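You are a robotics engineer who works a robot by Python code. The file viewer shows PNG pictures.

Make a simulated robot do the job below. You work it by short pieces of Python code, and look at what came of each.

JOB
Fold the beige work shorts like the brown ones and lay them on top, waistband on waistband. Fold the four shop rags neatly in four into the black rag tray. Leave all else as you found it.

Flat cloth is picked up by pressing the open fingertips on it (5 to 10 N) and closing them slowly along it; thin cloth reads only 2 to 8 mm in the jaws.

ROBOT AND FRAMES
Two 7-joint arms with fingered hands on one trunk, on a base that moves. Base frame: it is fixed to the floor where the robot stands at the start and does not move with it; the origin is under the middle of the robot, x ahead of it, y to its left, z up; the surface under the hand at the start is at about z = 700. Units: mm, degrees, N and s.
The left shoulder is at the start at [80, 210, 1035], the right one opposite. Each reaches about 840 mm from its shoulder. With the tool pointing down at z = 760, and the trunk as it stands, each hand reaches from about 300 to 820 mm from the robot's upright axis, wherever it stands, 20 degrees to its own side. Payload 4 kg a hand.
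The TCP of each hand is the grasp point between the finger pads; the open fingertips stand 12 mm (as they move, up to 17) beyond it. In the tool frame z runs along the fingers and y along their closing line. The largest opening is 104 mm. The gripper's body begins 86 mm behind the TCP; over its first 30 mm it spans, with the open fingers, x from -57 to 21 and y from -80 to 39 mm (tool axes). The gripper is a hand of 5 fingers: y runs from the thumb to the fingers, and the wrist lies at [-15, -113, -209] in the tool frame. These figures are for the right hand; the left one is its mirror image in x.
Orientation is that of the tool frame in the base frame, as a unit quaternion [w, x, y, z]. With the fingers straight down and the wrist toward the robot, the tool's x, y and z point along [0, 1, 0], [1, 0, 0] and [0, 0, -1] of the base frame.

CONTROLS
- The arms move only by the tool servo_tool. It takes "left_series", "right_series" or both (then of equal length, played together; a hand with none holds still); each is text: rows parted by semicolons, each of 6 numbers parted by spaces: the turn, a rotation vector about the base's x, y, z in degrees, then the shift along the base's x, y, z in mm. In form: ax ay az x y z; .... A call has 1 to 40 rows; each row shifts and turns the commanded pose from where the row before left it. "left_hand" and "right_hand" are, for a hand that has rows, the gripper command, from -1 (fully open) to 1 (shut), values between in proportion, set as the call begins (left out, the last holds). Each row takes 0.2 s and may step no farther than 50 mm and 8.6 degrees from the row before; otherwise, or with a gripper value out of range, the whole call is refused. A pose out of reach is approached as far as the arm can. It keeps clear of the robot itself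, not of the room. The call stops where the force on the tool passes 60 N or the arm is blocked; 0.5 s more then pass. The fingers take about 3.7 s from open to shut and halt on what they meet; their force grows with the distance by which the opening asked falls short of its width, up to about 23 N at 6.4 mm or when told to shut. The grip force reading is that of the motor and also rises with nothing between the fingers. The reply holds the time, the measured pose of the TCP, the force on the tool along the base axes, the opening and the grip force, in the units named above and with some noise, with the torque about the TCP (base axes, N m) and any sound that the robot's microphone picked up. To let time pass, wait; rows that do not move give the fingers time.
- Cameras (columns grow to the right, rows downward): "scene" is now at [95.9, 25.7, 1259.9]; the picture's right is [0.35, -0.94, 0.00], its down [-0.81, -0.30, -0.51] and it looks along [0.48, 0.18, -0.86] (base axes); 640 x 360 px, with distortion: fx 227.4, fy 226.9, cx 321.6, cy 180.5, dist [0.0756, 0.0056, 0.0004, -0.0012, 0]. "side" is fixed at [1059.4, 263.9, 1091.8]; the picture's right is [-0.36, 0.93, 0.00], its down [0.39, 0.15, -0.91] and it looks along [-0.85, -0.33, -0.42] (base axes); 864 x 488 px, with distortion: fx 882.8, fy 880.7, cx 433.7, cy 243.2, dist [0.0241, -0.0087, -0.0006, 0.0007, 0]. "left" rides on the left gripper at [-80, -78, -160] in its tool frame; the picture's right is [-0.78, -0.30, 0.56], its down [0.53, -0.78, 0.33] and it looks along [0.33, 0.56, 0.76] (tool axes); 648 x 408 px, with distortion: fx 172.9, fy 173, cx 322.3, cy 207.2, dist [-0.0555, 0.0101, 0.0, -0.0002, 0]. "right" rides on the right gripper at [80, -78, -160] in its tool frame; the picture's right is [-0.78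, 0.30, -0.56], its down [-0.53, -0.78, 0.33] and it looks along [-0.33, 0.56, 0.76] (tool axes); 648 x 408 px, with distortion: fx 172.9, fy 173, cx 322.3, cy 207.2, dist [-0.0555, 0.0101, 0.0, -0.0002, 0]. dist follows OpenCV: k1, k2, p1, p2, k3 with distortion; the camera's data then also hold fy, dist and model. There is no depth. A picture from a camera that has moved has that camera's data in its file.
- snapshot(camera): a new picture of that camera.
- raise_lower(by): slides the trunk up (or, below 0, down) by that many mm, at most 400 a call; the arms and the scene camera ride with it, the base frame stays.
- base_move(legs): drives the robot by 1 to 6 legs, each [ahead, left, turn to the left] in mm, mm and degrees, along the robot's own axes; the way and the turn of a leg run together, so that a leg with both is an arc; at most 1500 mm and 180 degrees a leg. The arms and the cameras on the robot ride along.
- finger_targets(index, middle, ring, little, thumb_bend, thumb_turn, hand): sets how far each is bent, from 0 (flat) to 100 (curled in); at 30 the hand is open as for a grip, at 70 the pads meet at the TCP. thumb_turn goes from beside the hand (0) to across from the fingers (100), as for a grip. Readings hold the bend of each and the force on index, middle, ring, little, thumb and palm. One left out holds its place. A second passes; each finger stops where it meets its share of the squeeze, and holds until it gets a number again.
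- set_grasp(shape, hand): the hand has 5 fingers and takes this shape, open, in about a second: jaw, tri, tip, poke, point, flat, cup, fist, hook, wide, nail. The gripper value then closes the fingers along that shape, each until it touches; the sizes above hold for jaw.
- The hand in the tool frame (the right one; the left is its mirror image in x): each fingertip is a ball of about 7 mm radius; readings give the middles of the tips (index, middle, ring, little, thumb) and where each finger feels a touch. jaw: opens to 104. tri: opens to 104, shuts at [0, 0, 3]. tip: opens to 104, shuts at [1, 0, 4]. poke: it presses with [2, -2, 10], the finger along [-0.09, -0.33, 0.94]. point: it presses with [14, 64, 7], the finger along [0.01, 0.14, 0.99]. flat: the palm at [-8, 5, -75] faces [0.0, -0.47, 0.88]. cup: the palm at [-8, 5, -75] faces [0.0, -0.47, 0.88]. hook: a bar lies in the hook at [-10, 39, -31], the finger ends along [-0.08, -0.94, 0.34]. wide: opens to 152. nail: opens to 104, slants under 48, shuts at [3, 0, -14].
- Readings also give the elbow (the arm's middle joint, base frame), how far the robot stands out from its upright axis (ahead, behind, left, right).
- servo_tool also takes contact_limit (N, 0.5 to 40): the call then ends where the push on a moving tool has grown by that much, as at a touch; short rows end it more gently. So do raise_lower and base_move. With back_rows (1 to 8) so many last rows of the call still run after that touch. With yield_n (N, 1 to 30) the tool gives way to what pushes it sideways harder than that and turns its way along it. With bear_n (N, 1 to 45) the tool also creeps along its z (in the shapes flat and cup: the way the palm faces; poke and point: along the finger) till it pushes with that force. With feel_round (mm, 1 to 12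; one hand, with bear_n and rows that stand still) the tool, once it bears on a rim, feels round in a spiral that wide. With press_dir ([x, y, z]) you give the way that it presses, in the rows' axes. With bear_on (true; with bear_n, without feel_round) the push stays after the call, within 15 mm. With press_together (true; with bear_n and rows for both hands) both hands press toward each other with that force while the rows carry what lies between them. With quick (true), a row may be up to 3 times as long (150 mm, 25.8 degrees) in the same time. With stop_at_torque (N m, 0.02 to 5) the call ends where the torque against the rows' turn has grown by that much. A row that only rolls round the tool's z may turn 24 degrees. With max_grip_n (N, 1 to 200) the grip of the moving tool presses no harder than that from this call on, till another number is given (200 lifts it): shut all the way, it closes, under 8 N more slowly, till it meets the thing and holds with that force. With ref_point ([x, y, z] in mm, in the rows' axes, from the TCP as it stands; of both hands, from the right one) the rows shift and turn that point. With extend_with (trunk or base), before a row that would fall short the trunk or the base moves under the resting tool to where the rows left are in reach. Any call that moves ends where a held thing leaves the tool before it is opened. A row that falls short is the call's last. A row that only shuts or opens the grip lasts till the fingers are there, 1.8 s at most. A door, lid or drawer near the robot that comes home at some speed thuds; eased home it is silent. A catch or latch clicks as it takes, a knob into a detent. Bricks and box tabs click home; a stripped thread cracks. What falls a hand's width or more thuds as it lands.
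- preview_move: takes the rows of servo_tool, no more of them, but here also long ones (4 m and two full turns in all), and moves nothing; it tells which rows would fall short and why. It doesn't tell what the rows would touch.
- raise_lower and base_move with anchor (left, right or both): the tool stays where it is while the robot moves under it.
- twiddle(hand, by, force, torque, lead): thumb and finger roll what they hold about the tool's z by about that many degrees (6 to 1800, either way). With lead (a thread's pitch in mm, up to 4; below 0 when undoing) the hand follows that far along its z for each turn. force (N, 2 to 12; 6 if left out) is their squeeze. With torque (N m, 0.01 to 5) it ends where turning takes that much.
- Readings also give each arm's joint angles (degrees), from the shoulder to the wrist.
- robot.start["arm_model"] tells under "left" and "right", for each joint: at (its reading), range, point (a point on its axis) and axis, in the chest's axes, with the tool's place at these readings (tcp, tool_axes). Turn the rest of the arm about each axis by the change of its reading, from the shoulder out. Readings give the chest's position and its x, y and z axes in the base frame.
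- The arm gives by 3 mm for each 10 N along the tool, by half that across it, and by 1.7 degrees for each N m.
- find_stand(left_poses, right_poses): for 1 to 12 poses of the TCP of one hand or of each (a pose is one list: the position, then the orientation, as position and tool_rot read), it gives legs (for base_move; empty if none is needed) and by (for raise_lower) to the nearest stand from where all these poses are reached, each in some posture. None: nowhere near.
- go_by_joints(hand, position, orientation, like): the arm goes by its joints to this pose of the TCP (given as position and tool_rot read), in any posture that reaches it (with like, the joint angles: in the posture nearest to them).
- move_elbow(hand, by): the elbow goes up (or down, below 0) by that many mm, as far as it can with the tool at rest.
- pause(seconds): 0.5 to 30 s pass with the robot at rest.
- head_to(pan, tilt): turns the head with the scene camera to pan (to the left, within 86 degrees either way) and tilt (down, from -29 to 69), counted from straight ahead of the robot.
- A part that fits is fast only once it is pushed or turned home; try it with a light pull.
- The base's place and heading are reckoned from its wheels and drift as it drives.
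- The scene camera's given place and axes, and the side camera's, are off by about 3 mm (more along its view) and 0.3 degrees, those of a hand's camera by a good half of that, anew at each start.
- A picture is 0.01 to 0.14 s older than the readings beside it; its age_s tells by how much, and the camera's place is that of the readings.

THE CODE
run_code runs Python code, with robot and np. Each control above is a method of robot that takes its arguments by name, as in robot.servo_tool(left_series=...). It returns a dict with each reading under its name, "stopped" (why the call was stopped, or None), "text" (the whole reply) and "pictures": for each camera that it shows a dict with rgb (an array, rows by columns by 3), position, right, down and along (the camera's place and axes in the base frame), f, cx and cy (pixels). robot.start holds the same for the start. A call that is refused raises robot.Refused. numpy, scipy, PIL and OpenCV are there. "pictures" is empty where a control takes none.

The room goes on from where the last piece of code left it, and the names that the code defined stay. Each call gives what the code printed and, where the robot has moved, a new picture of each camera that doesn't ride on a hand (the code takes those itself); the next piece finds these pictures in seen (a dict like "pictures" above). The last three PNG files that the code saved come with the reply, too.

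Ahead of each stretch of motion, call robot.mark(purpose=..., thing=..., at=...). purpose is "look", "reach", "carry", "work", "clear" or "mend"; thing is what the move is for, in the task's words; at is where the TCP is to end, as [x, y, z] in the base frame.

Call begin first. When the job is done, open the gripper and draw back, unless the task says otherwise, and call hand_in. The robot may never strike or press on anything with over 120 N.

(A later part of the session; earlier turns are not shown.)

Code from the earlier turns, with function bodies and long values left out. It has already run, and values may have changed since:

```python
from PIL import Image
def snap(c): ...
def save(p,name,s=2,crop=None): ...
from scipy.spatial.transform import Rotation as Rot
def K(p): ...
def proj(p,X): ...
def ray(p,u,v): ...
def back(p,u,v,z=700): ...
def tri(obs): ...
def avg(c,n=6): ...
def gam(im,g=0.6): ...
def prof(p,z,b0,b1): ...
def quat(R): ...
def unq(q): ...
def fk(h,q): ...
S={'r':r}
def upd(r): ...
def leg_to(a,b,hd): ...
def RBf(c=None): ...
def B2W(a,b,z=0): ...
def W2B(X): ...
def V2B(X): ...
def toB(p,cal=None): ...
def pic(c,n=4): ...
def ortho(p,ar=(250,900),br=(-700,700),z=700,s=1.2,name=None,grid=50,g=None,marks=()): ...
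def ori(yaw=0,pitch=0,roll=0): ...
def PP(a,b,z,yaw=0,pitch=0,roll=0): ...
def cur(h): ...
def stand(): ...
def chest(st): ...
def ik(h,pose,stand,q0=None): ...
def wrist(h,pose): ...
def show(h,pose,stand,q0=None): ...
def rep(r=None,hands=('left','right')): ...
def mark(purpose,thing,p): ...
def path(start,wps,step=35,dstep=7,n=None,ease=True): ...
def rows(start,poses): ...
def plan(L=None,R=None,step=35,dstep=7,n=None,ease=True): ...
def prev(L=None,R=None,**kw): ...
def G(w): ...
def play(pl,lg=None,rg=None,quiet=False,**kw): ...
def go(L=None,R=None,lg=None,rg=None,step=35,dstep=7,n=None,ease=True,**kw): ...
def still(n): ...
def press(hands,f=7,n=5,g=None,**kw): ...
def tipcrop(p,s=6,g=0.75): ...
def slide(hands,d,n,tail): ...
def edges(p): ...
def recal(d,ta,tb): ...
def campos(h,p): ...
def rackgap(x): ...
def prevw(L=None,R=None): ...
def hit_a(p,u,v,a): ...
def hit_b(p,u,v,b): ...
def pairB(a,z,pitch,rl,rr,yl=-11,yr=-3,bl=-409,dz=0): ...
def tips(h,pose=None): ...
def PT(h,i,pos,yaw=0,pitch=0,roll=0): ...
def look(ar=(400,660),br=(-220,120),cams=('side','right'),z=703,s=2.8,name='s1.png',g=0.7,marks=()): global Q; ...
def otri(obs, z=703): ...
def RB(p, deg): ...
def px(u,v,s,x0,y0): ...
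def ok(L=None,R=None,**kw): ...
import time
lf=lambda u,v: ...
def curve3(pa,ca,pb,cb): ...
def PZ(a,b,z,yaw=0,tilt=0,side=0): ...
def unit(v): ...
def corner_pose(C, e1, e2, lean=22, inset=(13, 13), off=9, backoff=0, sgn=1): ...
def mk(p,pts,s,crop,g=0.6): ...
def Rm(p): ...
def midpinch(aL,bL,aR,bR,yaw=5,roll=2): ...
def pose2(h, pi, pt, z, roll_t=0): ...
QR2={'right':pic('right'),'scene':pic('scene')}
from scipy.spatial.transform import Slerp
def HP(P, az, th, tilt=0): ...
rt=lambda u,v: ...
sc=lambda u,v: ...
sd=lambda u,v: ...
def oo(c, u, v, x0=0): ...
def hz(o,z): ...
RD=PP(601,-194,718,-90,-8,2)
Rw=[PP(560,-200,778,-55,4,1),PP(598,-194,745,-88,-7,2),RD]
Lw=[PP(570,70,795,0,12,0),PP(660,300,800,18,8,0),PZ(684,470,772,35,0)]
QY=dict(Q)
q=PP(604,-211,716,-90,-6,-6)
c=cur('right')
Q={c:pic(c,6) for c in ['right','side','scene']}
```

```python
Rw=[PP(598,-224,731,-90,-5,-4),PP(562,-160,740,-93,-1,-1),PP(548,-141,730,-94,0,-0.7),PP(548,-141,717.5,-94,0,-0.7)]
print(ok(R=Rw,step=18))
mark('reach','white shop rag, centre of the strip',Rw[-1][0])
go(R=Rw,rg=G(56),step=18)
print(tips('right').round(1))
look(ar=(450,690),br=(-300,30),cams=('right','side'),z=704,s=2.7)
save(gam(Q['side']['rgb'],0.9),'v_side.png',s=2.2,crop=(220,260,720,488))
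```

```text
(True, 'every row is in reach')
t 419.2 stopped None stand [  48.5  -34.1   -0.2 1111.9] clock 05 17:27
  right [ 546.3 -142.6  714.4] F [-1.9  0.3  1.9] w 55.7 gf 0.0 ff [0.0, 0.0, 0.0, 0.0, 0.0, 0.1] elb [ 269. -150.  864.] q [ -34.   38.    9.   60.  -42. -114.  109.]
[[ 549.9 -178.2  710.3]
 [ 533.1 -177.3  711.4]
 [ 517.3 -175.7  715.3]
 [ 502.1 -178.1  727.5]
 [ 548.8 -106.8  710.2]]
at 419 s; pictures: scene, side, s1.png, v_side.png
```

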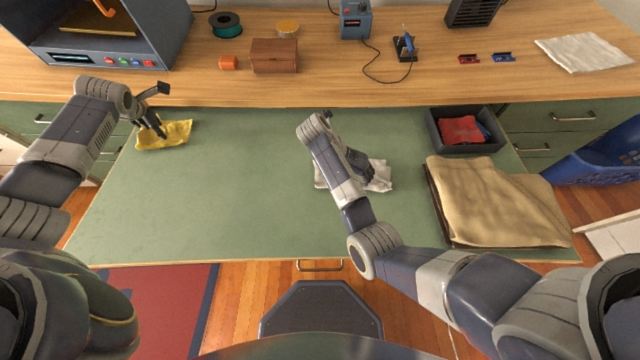

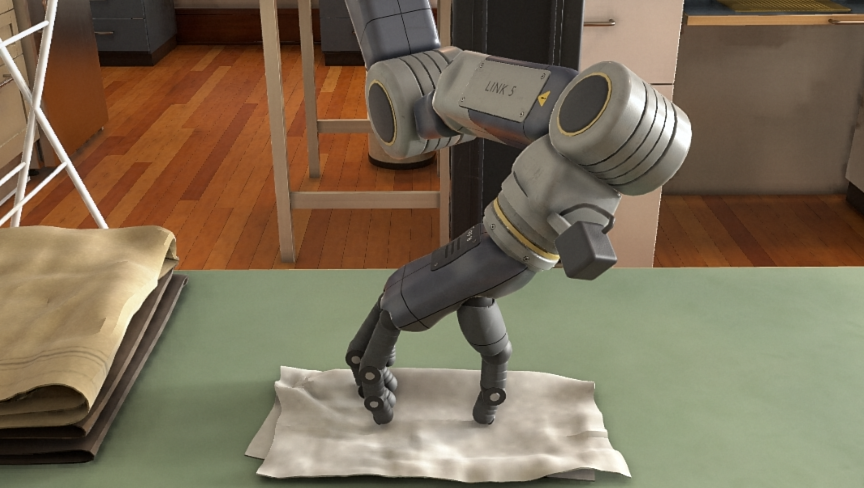

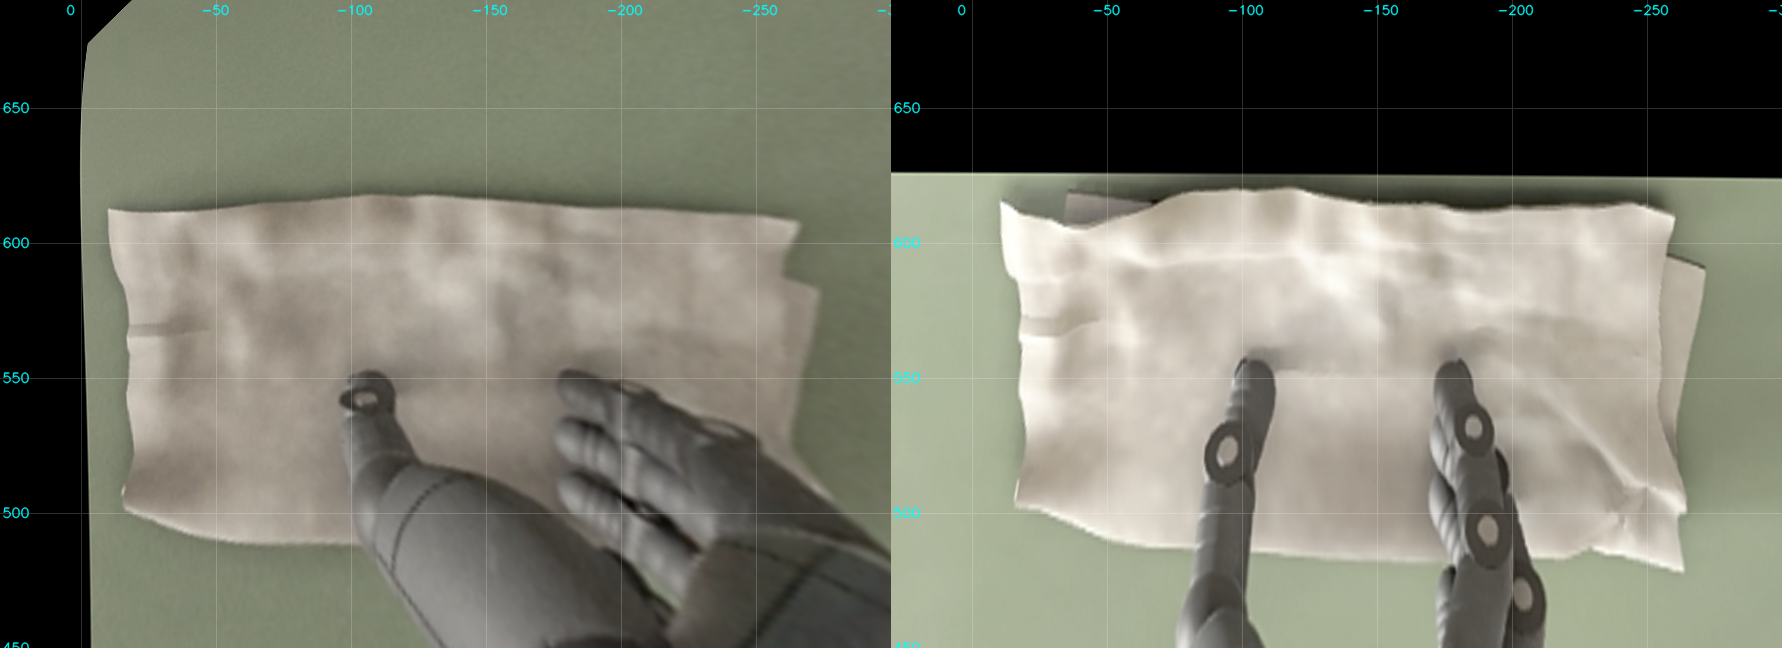

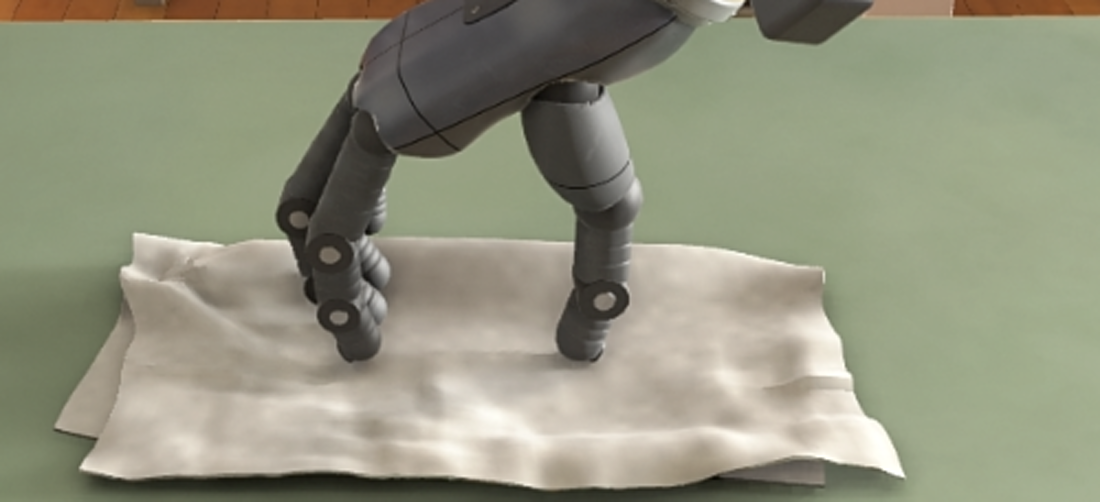

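```python
press(['right'],8,3);print(tips('right').round(1))
press(['right'],8,3,g=1)
p=pic('side',2);save(gam(p['rgb'],0.9),'v_side.png',s=2.2,crop=(220,260,720,488))
c=cur('right')[0]
Rw=[PP(c[0]+4,c[1]-1,765,-92,5,0),PP(590,-170,832,-85,10)]
print(ok(R=Rw,step=20))
```

```text
t 420.0 stopped None stand [  48.5  -34.1   -0.2 1112. ] clock 05 17:27
  right [ 546.7 -141.9  713.3] F [-2.9 -0.3  7.4] w 55.7 gf 0.0 ff [0.0, 0.0, 0.1, 0.0, 0.0, 0.0] elb [ 270. -149.  865.] q [ -34.   38.   10.   59.  -42. -113.  109.]
[[ 550.  -177.5  709. ]
 [ 533.3 -176.5  710.2]
 [ 517.5 -174.8  714. ]
 [ 502.4 -175.1  726.3]
 [ 549.4 -106.1  709.2]]
t 423.3 stopped None stand [  48.5  -34.1   -0.2 1112. ] clock 05 17:27
  right [ 547.2 -141.9  712.6] F [-3.1  0.3  9. ] w 0.7 gf 23.0 ff [0.1, 0.1, 0.0, 0.0, 0.0, 0.0] elb [ 271. -149.  865.] q [ -34.   38.   10.   59.  -42. -113.  109.]
(True, 'every row is in reach')
at 423 s; pictures: scene, side, v_side.png
```

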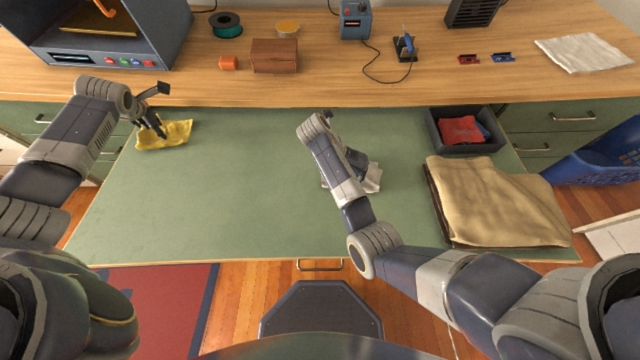

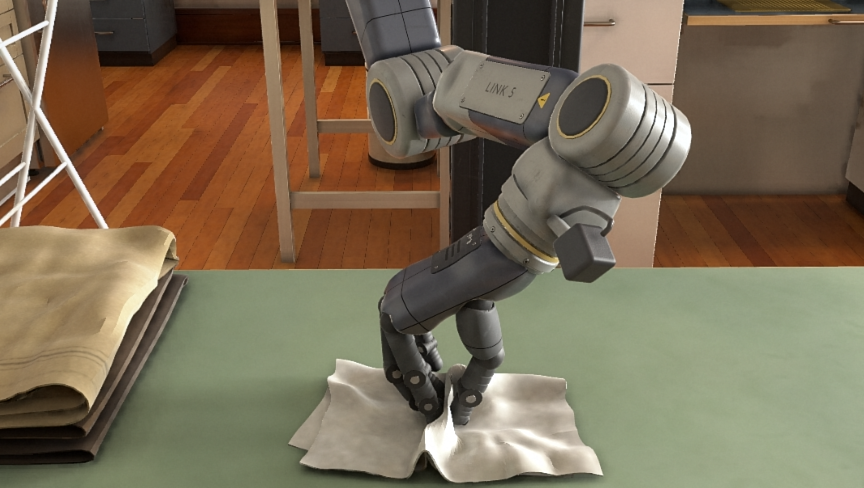

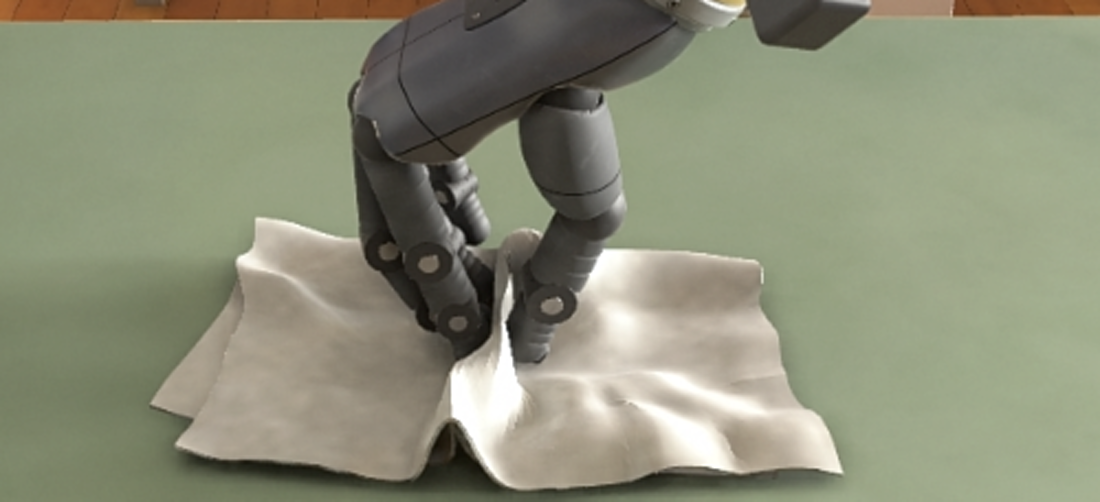

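```python
mark('work','white shop rag, second fold',Rw[-1][0])
go(R=Rw,step=20)
time.sleep(1)
Q={c:pic(c,3) for c in ['side','right','scene']}
save(gam(Q['side']['rgb'],0.9),'v_side.png',s=4,crop=(270,220,530,470))
save(gam(Q['right']['rgb'],0.9),'v_right.png',s=6,crop=(210,180,380,340))
ortho(QY['left'],ar=(630,860),br=(400,640),z=704,s=4,g=0.8,name='s2.png');
```

```text
t 425.3 stopped None stand [  48.5  -34.1   -0.2 1112.4] clock 05 17:28
  right [ 589.9 -170.9  828.6] F [-3.9  0.3 -0.4] w 0.3 gf 23.1 ff [0.0, 0.0, 0.0, 0.0, 0.1, 0.0] elb [ 274. -119.  881.] q [ -39.   43.   22.   77.  -58. -108.   86.]
at 426 s; pictures: scene, side, v_side.png, v_right.png, s2.png
```

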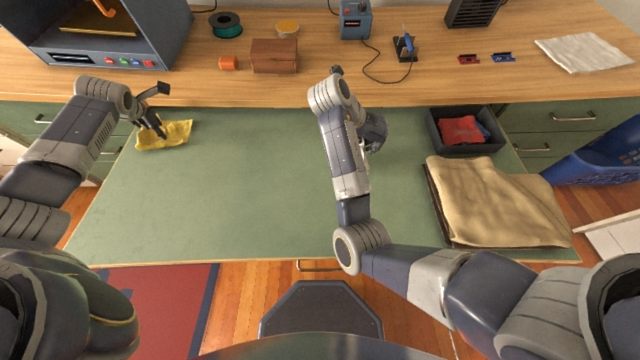

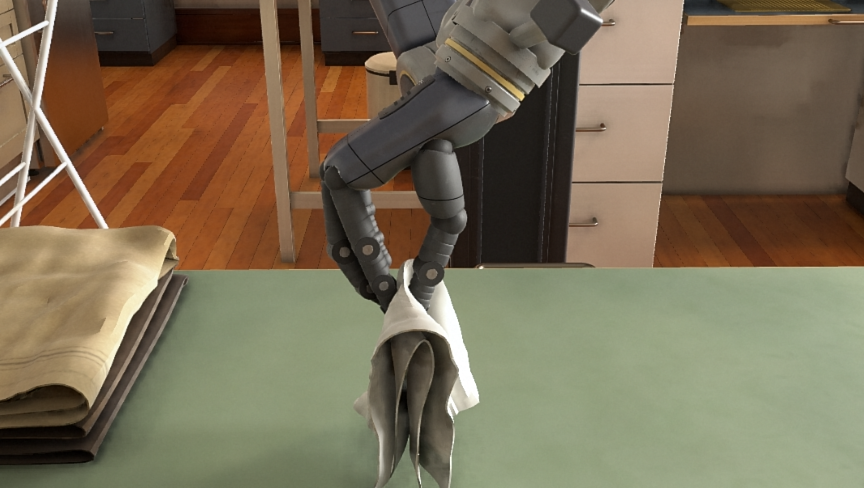

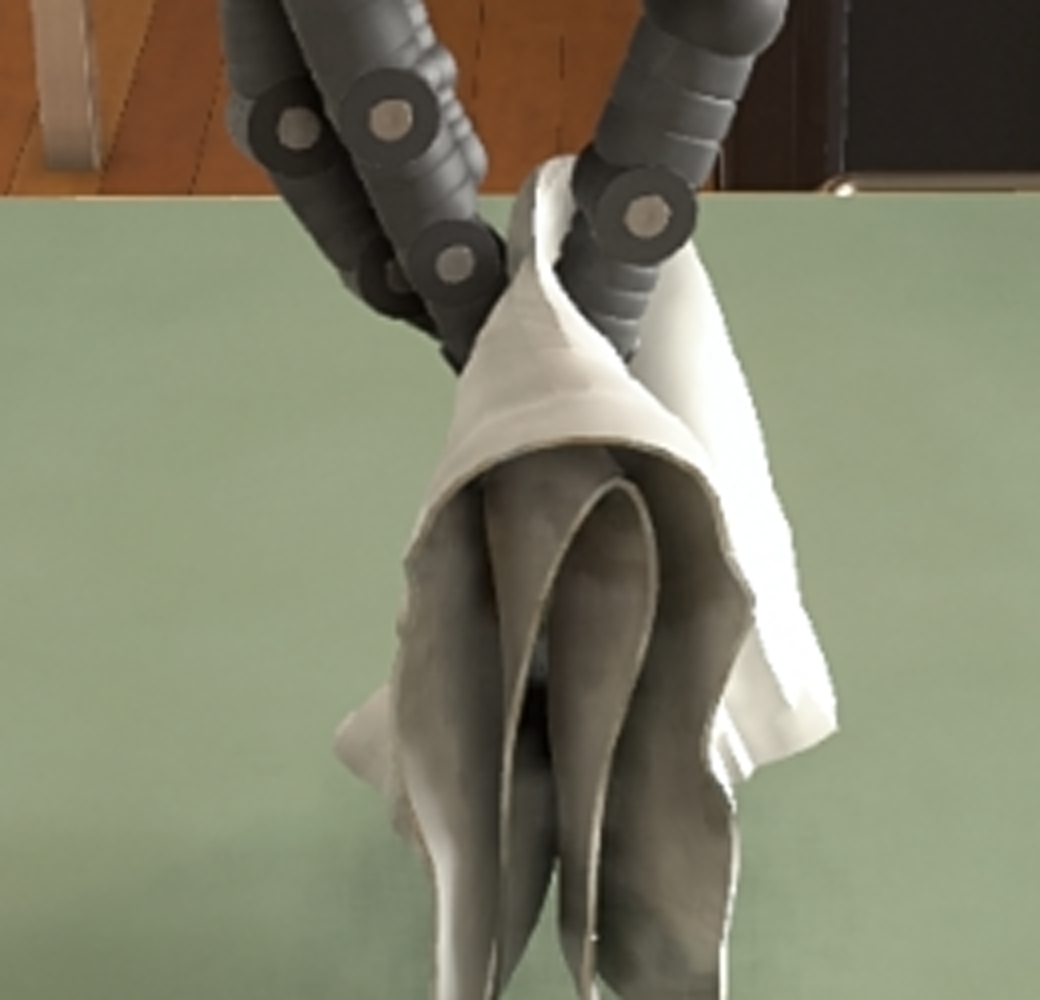

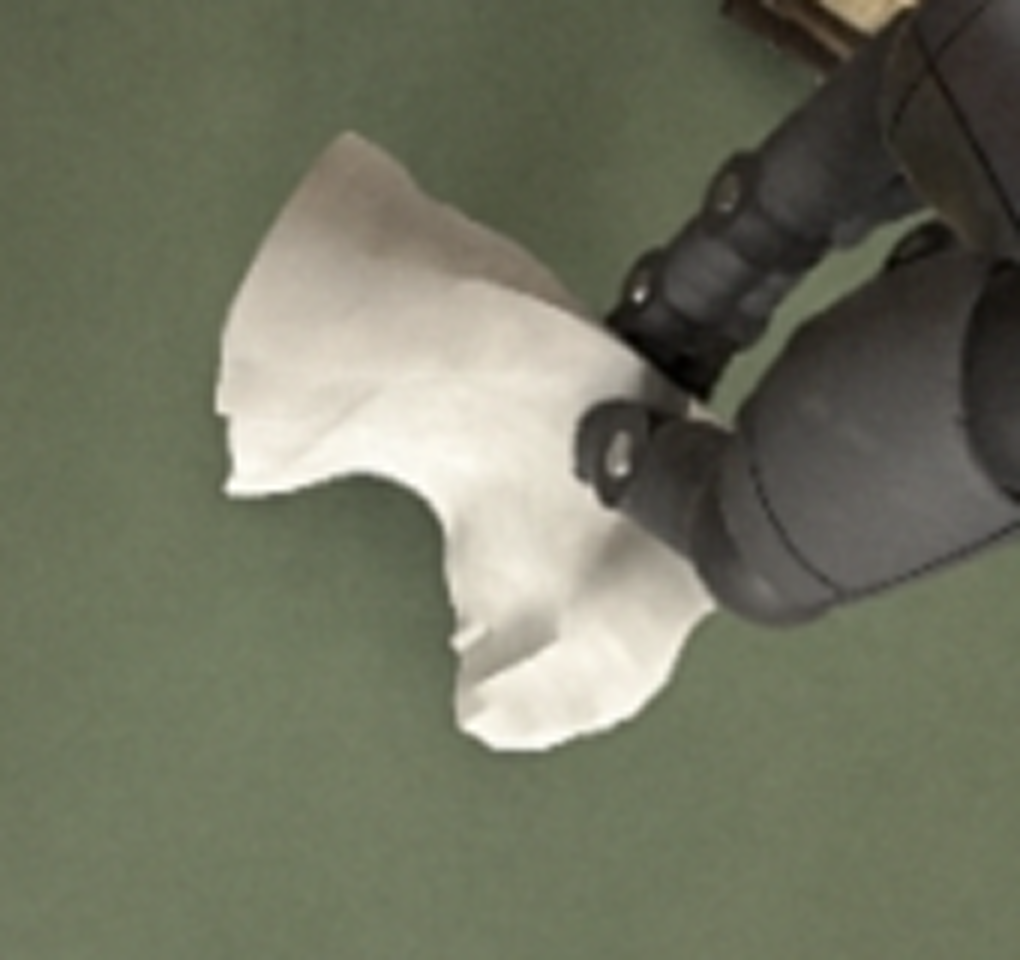

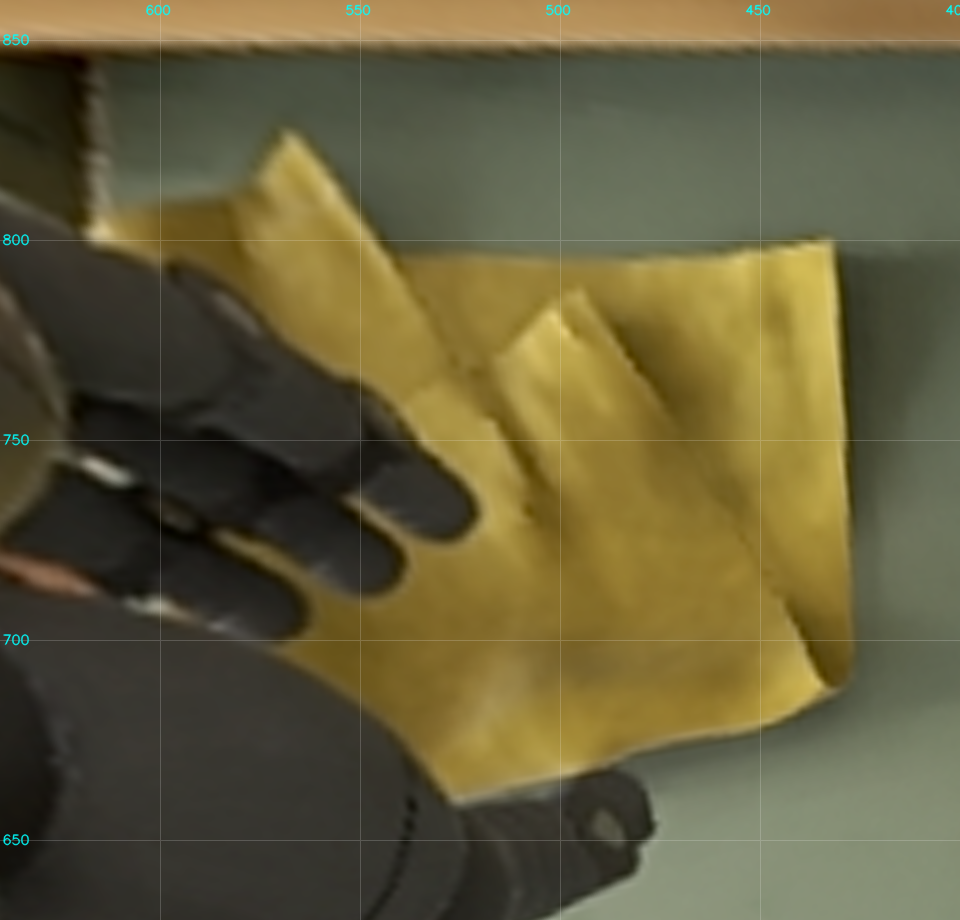

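```python
r_=lambda u,v:(QR2['right'],*px(u,v,3.5,180,100));s_=lambda u,v:(QR2['scene'],*px(u,v,6,390,70))
print(tri([r_(65,680),s_(293,287)]));print(tri([r_(300,465),s_(503,270)]))
Image.fromarray(np.hstack([ortho(QR2['right'],ar=(610,850),br=(-670,-400),z=718,s=3,g=0.6),ortho(Q['scene'],ar=(610,850),br=(-670,-400),z=718,s=3,g=0.6)])).save('s1.png')
R3=[PP(675,-290,845,-81,11),PP(700,-360,840,-80,11),PP(706,-417,824,-80,11),PP(712,-487,793,-80,11),PP(717,-538,764,-80,11),PP(719,-568,746,-80,11)]
print(ok(R=R3,step=20))
```

```text
(array([ 781.1, -471.7,  722.7]), [array([-5.1,  1.3]), array([1.2, 0.8])])
(array([ 764.1, -570.7,  751.1]), [array([-2.1,  0.9]), array([1. , 0.1])])
(True, 'every row is in reach')
at 426 s; pictures: scene, side, s1.png
```

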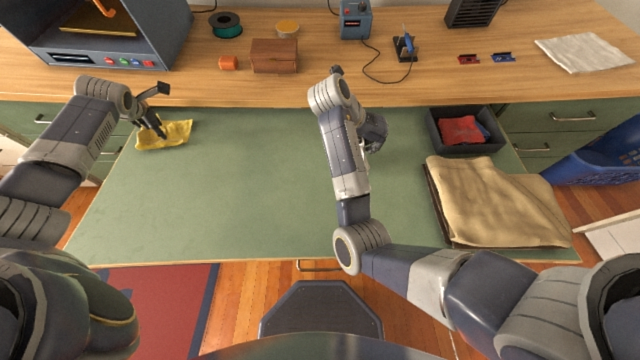

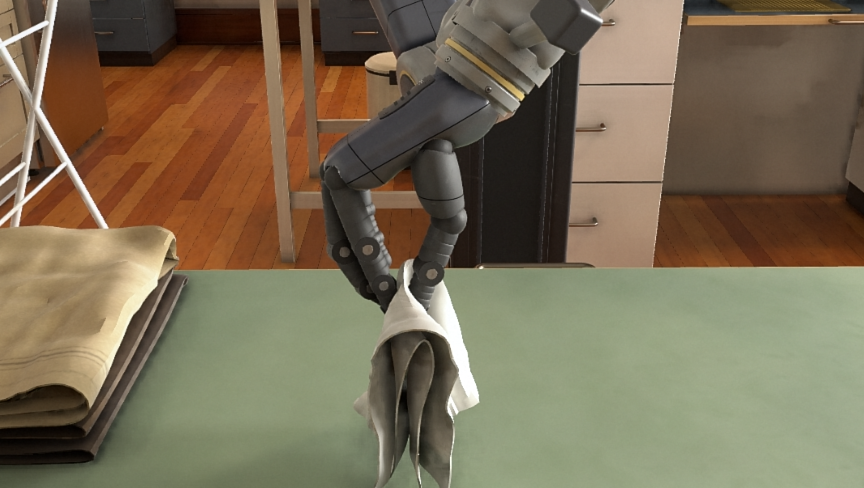

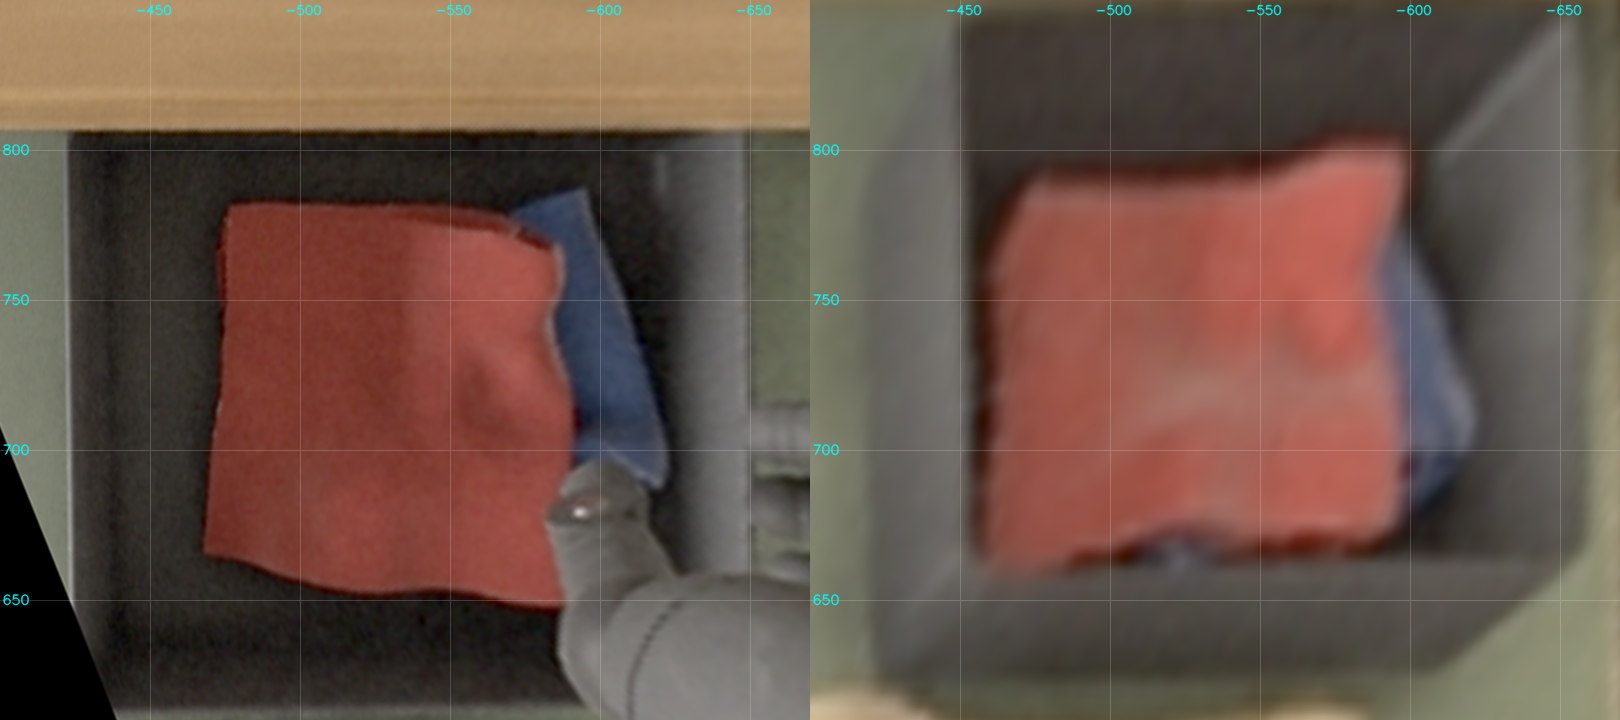

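```python
def pv(L=None,R=None,**kw):
    pl=plan(L,R,**kw)
    return robot.preview_move(**{h+'_series':rows(cur(h),pl[h][:40]) for h in pl})['text'][:400]
for bb,rl in [(-690,-20),(-675,-20),(-675,-10),(-660,-15)]:
    R3=[PP(665,-300,868,-82,11,0),PP(700,-500,888,-80,12,rl/2),PP(706,bb+40,880,-80,12,rl),PP(708,bb,846,-80,12,rl),PP(712,-620,812,-82,11,rl),PP(716,-560,778,-84,10,rl*0.7),PP(719,-500,742,-86,9,rl/2)]
    print(bb,rl,pv(R=R3,step=40))
print(stand())
```

```text
-690 -20 every row is in reach
right fingertips at the last pose, as now bent (base frame): [[865.0, -187.0, 740.0], [854.0, -195.0, 736.0], [837.0, -204.0, 738.0], [821.0, -212.0, 747.0], [854.0, -176.0, 737.0]]
-675 -20 every row is in reach
right fingertips at the last pose, as now bent (base frame): [[865.0, -187.0, 740.0], [854.0, -194.0, 737.0], [837.0, -204.0, 738.0], [821.0, -212.0, 748.0], [854.0, -176.0, 737.0]]
-675 -10 every row is in reach
right fingertips at the last pose, as now bent (base frame): [[865.0, -187.0, 741.0], [853.0, -194.0, 737.0], [836.0, -203.0, 738.0], [821.0, -212.0, 747.0], [854.0, -175.0, 738.0]]
-660 -15 every row is in reach
right fingertips at the last pose, as now bent (base frame): [[865.0, -187.0, 741.0], [854.0, -194.0, 737.0], [837.0, -204.0, 738.0], [821.0, -212.0, 747.0], [854.0, -176.0, 738.0]]
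(np.float64(48.5073134089087), np.float64(-34.11668702280897), -0.22000000000000242, 1112.4)
at 426 s; pictures: scene, side
```

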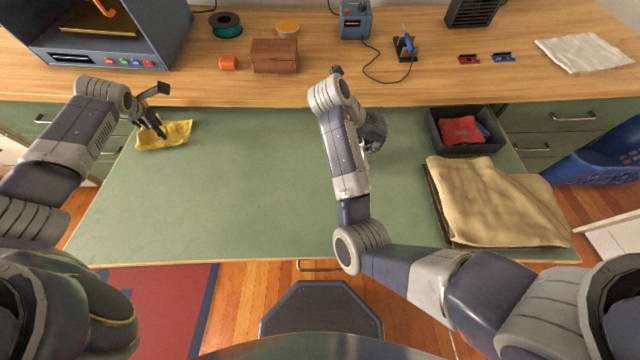

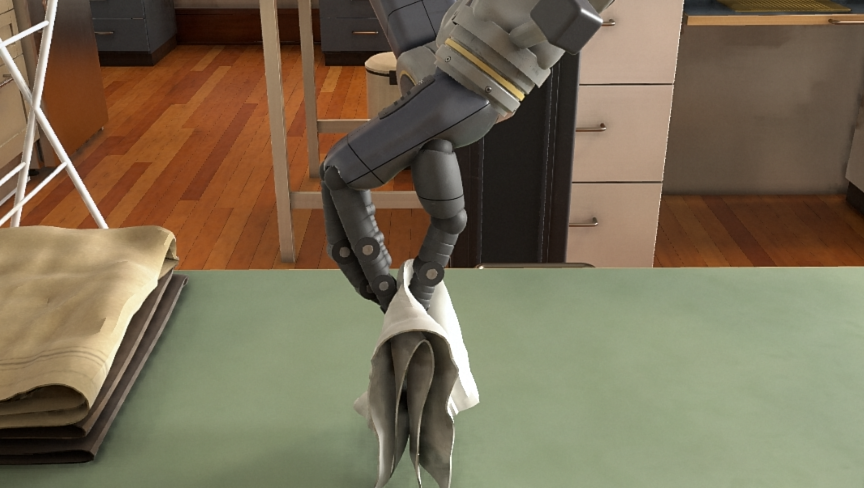

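```python
R3=[PP(662,-300,868,-82,11,0),PP(696,-500,886,-80,12,-6),PP(702,-635,880,-80,12,-14),PP(703,-678,848,-80,12,-16),PP(705,-640,818,-82,12,-16)]
R4=[PP(710,-579,786,-84,11,-14),PP(715,-532,758,-85,10,-11),PP(718,-501,741,-86,9,-8)]
print(pv(R=R3+R4,step=36)[:60])
mark('carry','white shop rag into the black rag tray',R4[-1][0])
p1=path(cur('right'),R3+R4,26,7,None,True);print(len(p1))
go(R=R3+R4,step=26)
Q={c:pic(c,4) for c in ['right','scene']}
save(gam(Q['right']['rgb'],0.7),'v_right.png',s=4,crop=(180,110,440,340))
save(gam(Q['scene']['rgb'],0.7),'v_scene.png',s=6,crop=(390,70,540,190))
```

```text
every row is in reach
right fingertips at the last pose, as 
34
t 433.5 stopped None stand [  48.5  -34.1   -0.2 1112.7] clock 05 17:30
  right [ 718.  -501.1  740.2] F [-0.7 -1.5  2.1] w 0.3 gf 23.0 ff [0.1, 0.0, 0.0, 0.0, 0.1, 0.0] elb [ 372. -272.  937.] q [  7.  58.  19.  28. -60. -64.  84.]
at 434 s; pictures: scene, side, v_right.png, v_scene.png
```

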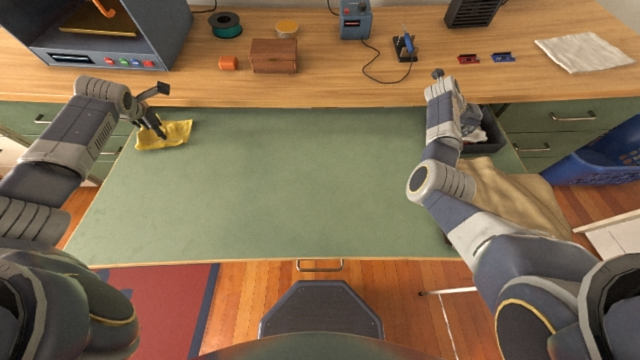

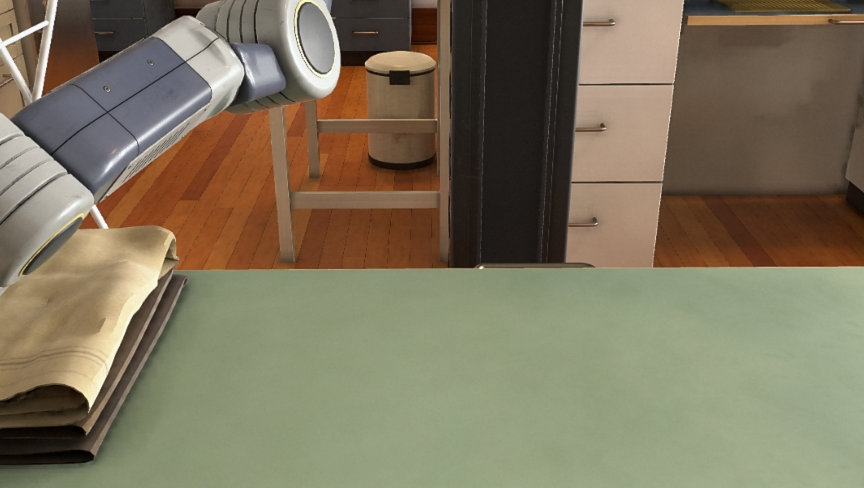

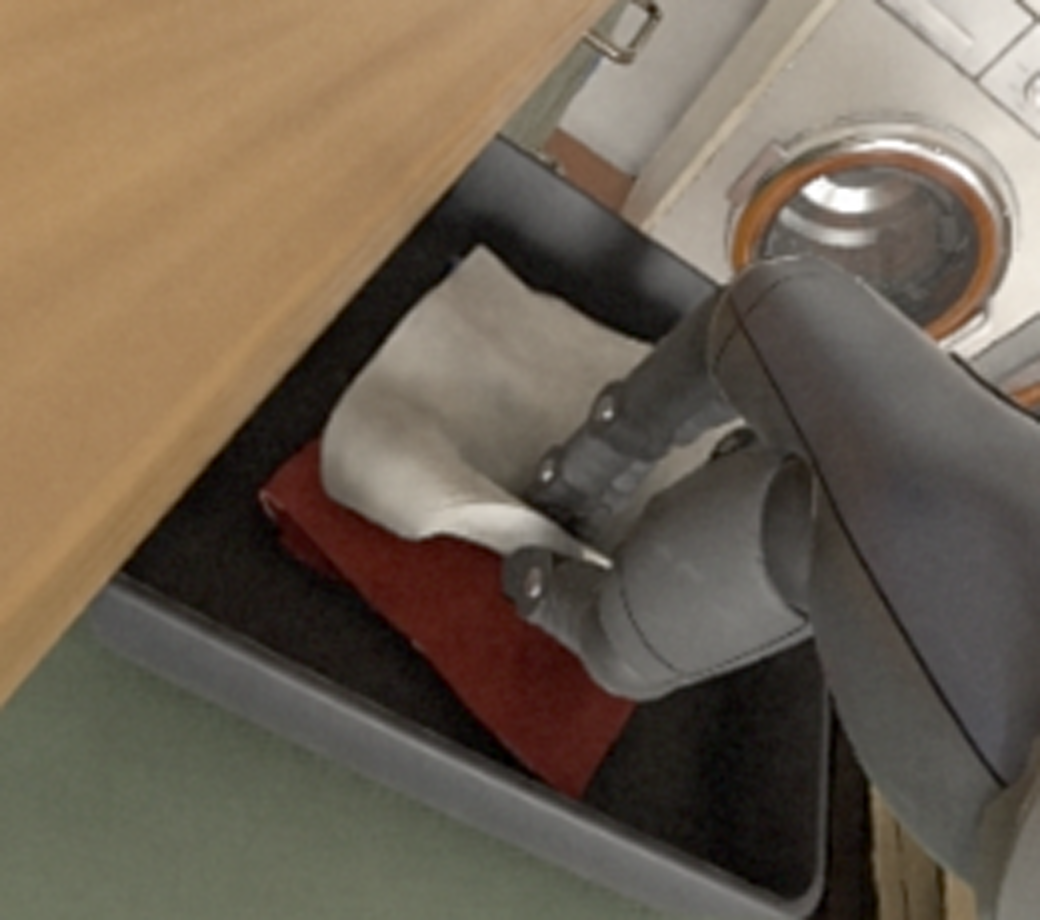

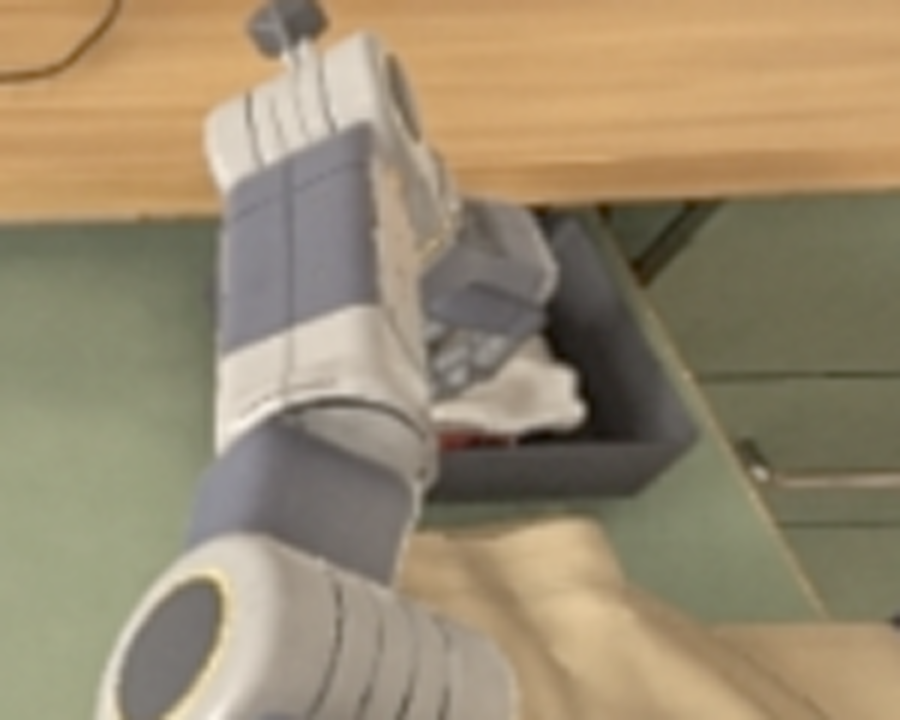

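```python
mark('clear','white shop rag',(690,-450,820))
go(R=[PP(718,-492,744,-86,9,-6)],rg=G(22),n=5,quiet=True)
go(R=[PP(718,-478,753,-86,9,-4),PP(715,-468,772,-85,10,-2),PP(695,-452,820,-80,11,0)],step=14)
Q={c:pic(c,5) for c in ['right','scene']};QW2=dict(Q)
save(gam(Q['right']['rgb'],0.7),'v_right.png',s=5,crop=(200,110,400,300))
save(gam(Q['scene']['rgb'],0.7),'v_scene.png',s=6,crop=(390,70,540,190))
```

```text
t 437.1 stopped None stand [  48.5  -34.1   -0.2 1111.3] clock 05 17:31
  right [ 694.3 -450.9  819.9] F [-0.4 -1.9  0.5] w 21.6 gf 0.1 ff [0.0, 0.0, 0.0, 0.0, 0.0, 0.0] elb [ 359. -229.  918.] q [ -2.  53.  27.  58. -50. -77.  61.]
at 437 s; pictures: scene, side, v_right.png, v_scene.png
```

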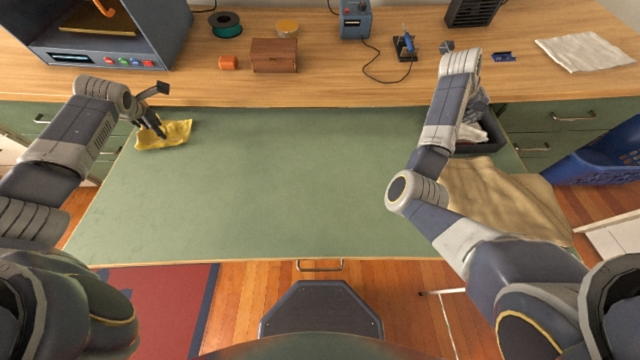

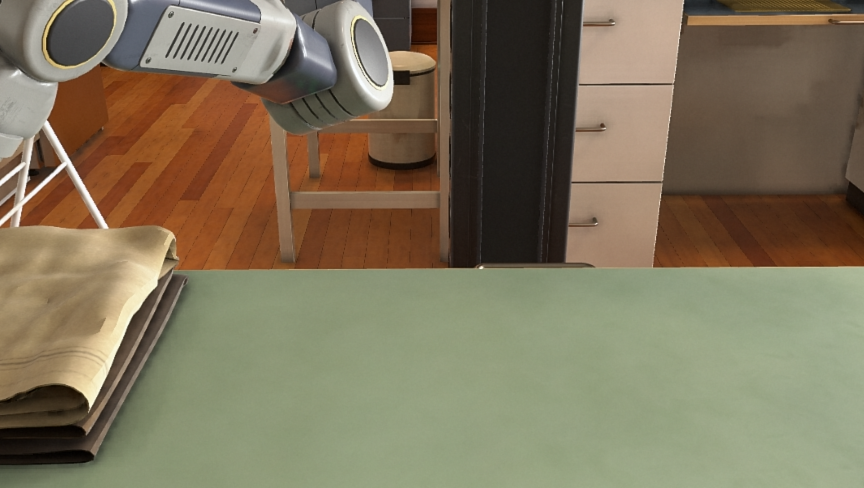

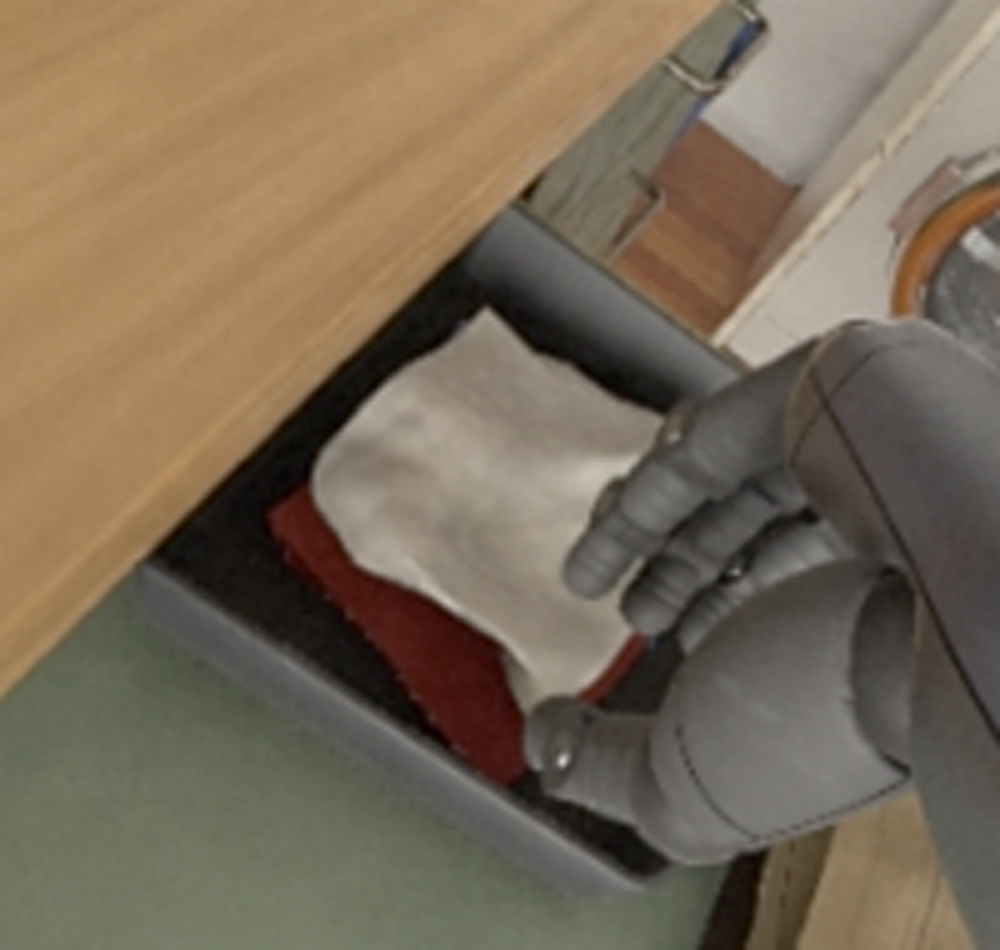

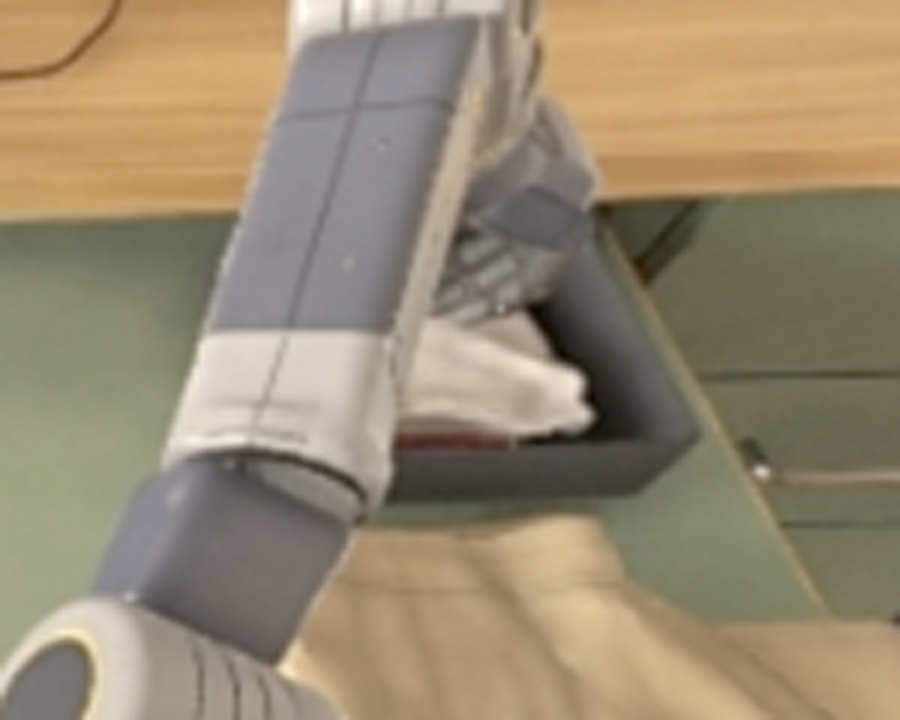

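```python
Ld0=[PZ(712,466,735,17,0),PZ(716,466,719,15,0)]
Ld=[PZ(660,432,714,22,0),PZ(585,350,714,42,0),PZ(562,250,714,64,0),PZ(595,140,714,88,0)]
print(pv(L=Ld0+Ld,step=30)[:200])
Lp=[PZ(597,140,750,70,0),PZ(600,160,765,-10,0),PZ(622,178,745,-92,0),PZ(622,178,713,-95,0)]
from copy import deepcopy
def pvl(h,wps):
    # long rows straight between waypoints
    return robot.preview_move(**{h+'_series':rows(cur(h),wps)})['text'][:300]
print(pvl('left',Ld0+Ld+Lp))
print(pvl('left',Ld0+Ld+Lp+[PZ(600,150,800,-98,10),PZ(560,80,920,-105,25),PZ(525,15,1016,-112,35)]))
Tl=np.array(S['r']['left_fingertips']);print((Ld0[-1][0]+Ld0[-1][1].apply(Tl)).round())
```

```text
every row is in reach
left fingertips at the last pose, as now bent (base frame): [[498.0, 386.0, 710.0], [482.0, 380.0, 710.0], [467.0, 374.0, 715.0], [453.0, 371.0, 727.0], [515.0, 325.0, 711.0]]
every row is in reach
left fingertips at the last pose, as now bent (base frame): [[518.0, 369.0, 709.0], [534.0, 374.0, 709.0], [550.0, 379.0, 713.0], [564.0, 381.0, 725.0], [505.0, 431.0, 710.0]]
every row is in reach
left fingertips at the last pose, as now bent (base frame): [[480.0, 185.0, 1031.0], [497.0, 185.0, 1031.0], [514.0, 187.0, 1034.0], [528.0, 193.0, 1045.0], [486.0, 237.0, 996.0]]
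[[748. 468. 715.]
 [743. 485. 715.]
 [739. 501. 719.]
 [737. 515. 731.]
 [685. 458. 716.]]
at 437 s; pictures: scene, side
```

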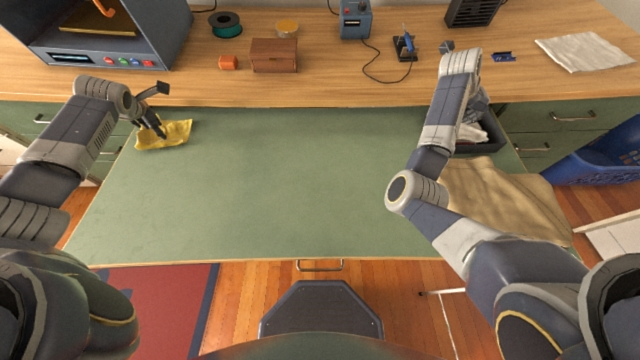

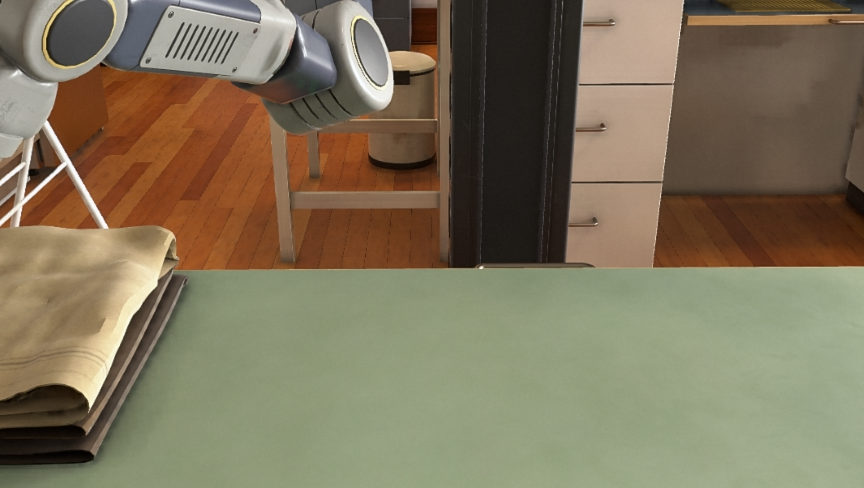

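```python
Ld0=[PZ(712,466,738,18,0),PZ(718,466,719,15,0)]
RW=HP((535,-215,895),5,42,0);c=cur('right');sl=Slerp([0,1],Rot.concatenate([c[1],RW[1]]))
RP=[(np.array([630,-350,872.]),sl(.45)),RW]
print(ok(Ld0,RP,step=35))
mark('reach','yellow shop rag',Ld0[-1][0])
go(Ld0,RP,lg=G(44),rg=G(32),step=35)
press(['left'],7,3);print(tips('left').round(1))
z=cur('left')[0][2]
Ld=[PZ(660,432,z,22,0),PZ(585,350,z,42,0),PZ(562,250,z,64,0),PZ(595,140,z,88,0)]
Q={c:pic(c,4) for c in ['left','scene']}
save(gam(Q['left']['rgb'],0.8),'v_left.png',s=4,crop=(200,100,460,340))
save(gam(Q['scene']['rgb'],0.7),'v_scene.png',s=8,crop=(410,90,530,170))
```

```text
(True, 'every row is in reach')
t 440.6 stopped None stand [  48.5  -34.1   -0.2 1111.6] clock 05 17:32
  left [718.3 466.1 718.3] F [ 1.8 -0.3  2.7] w 43.7 gf 0.1 ff [0.0, 0.1, 0.1, 0.1, 0.0, 0.1] elb [316. 372. 981.] q [ 44.  66. -66.  26.  61. -41.  -5.]
  right [ 534.8 -215.   895.1] F [ 0.8 -2.5  1.6] w 30.7 gf 0.1 ff [0.1, 0.0, 0.0, 0.0, 0.0, 0.1] elb [ 276. -203.  853.] q [ -11.   33.   45.  104.   32. -112.   -5.]
t 441.7 stopped None stand [  48.5  -34.1   -0.2 1111.6] clock 05 17:32
  left [718.  466.2 715. ] F [ 2.6 -0.5  3.5] w 43.7 gf 0.1 ff [0.1, 0.1, 0.1, 0.0, 0.0, 0.1] elb [317. 371. 980.] q [ 43.  65. -66.  26.  62. -41.  -6.]
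[[747.9 468.2 710.9]
 [743.  485.2 711. ]
 [740.  500.4 715. ]
 [737.3 515.8 727.4]
 [689.1 459.2 711.8]]
at 442 s; pictures: scene, side, v_left.png, v_scene.png
```

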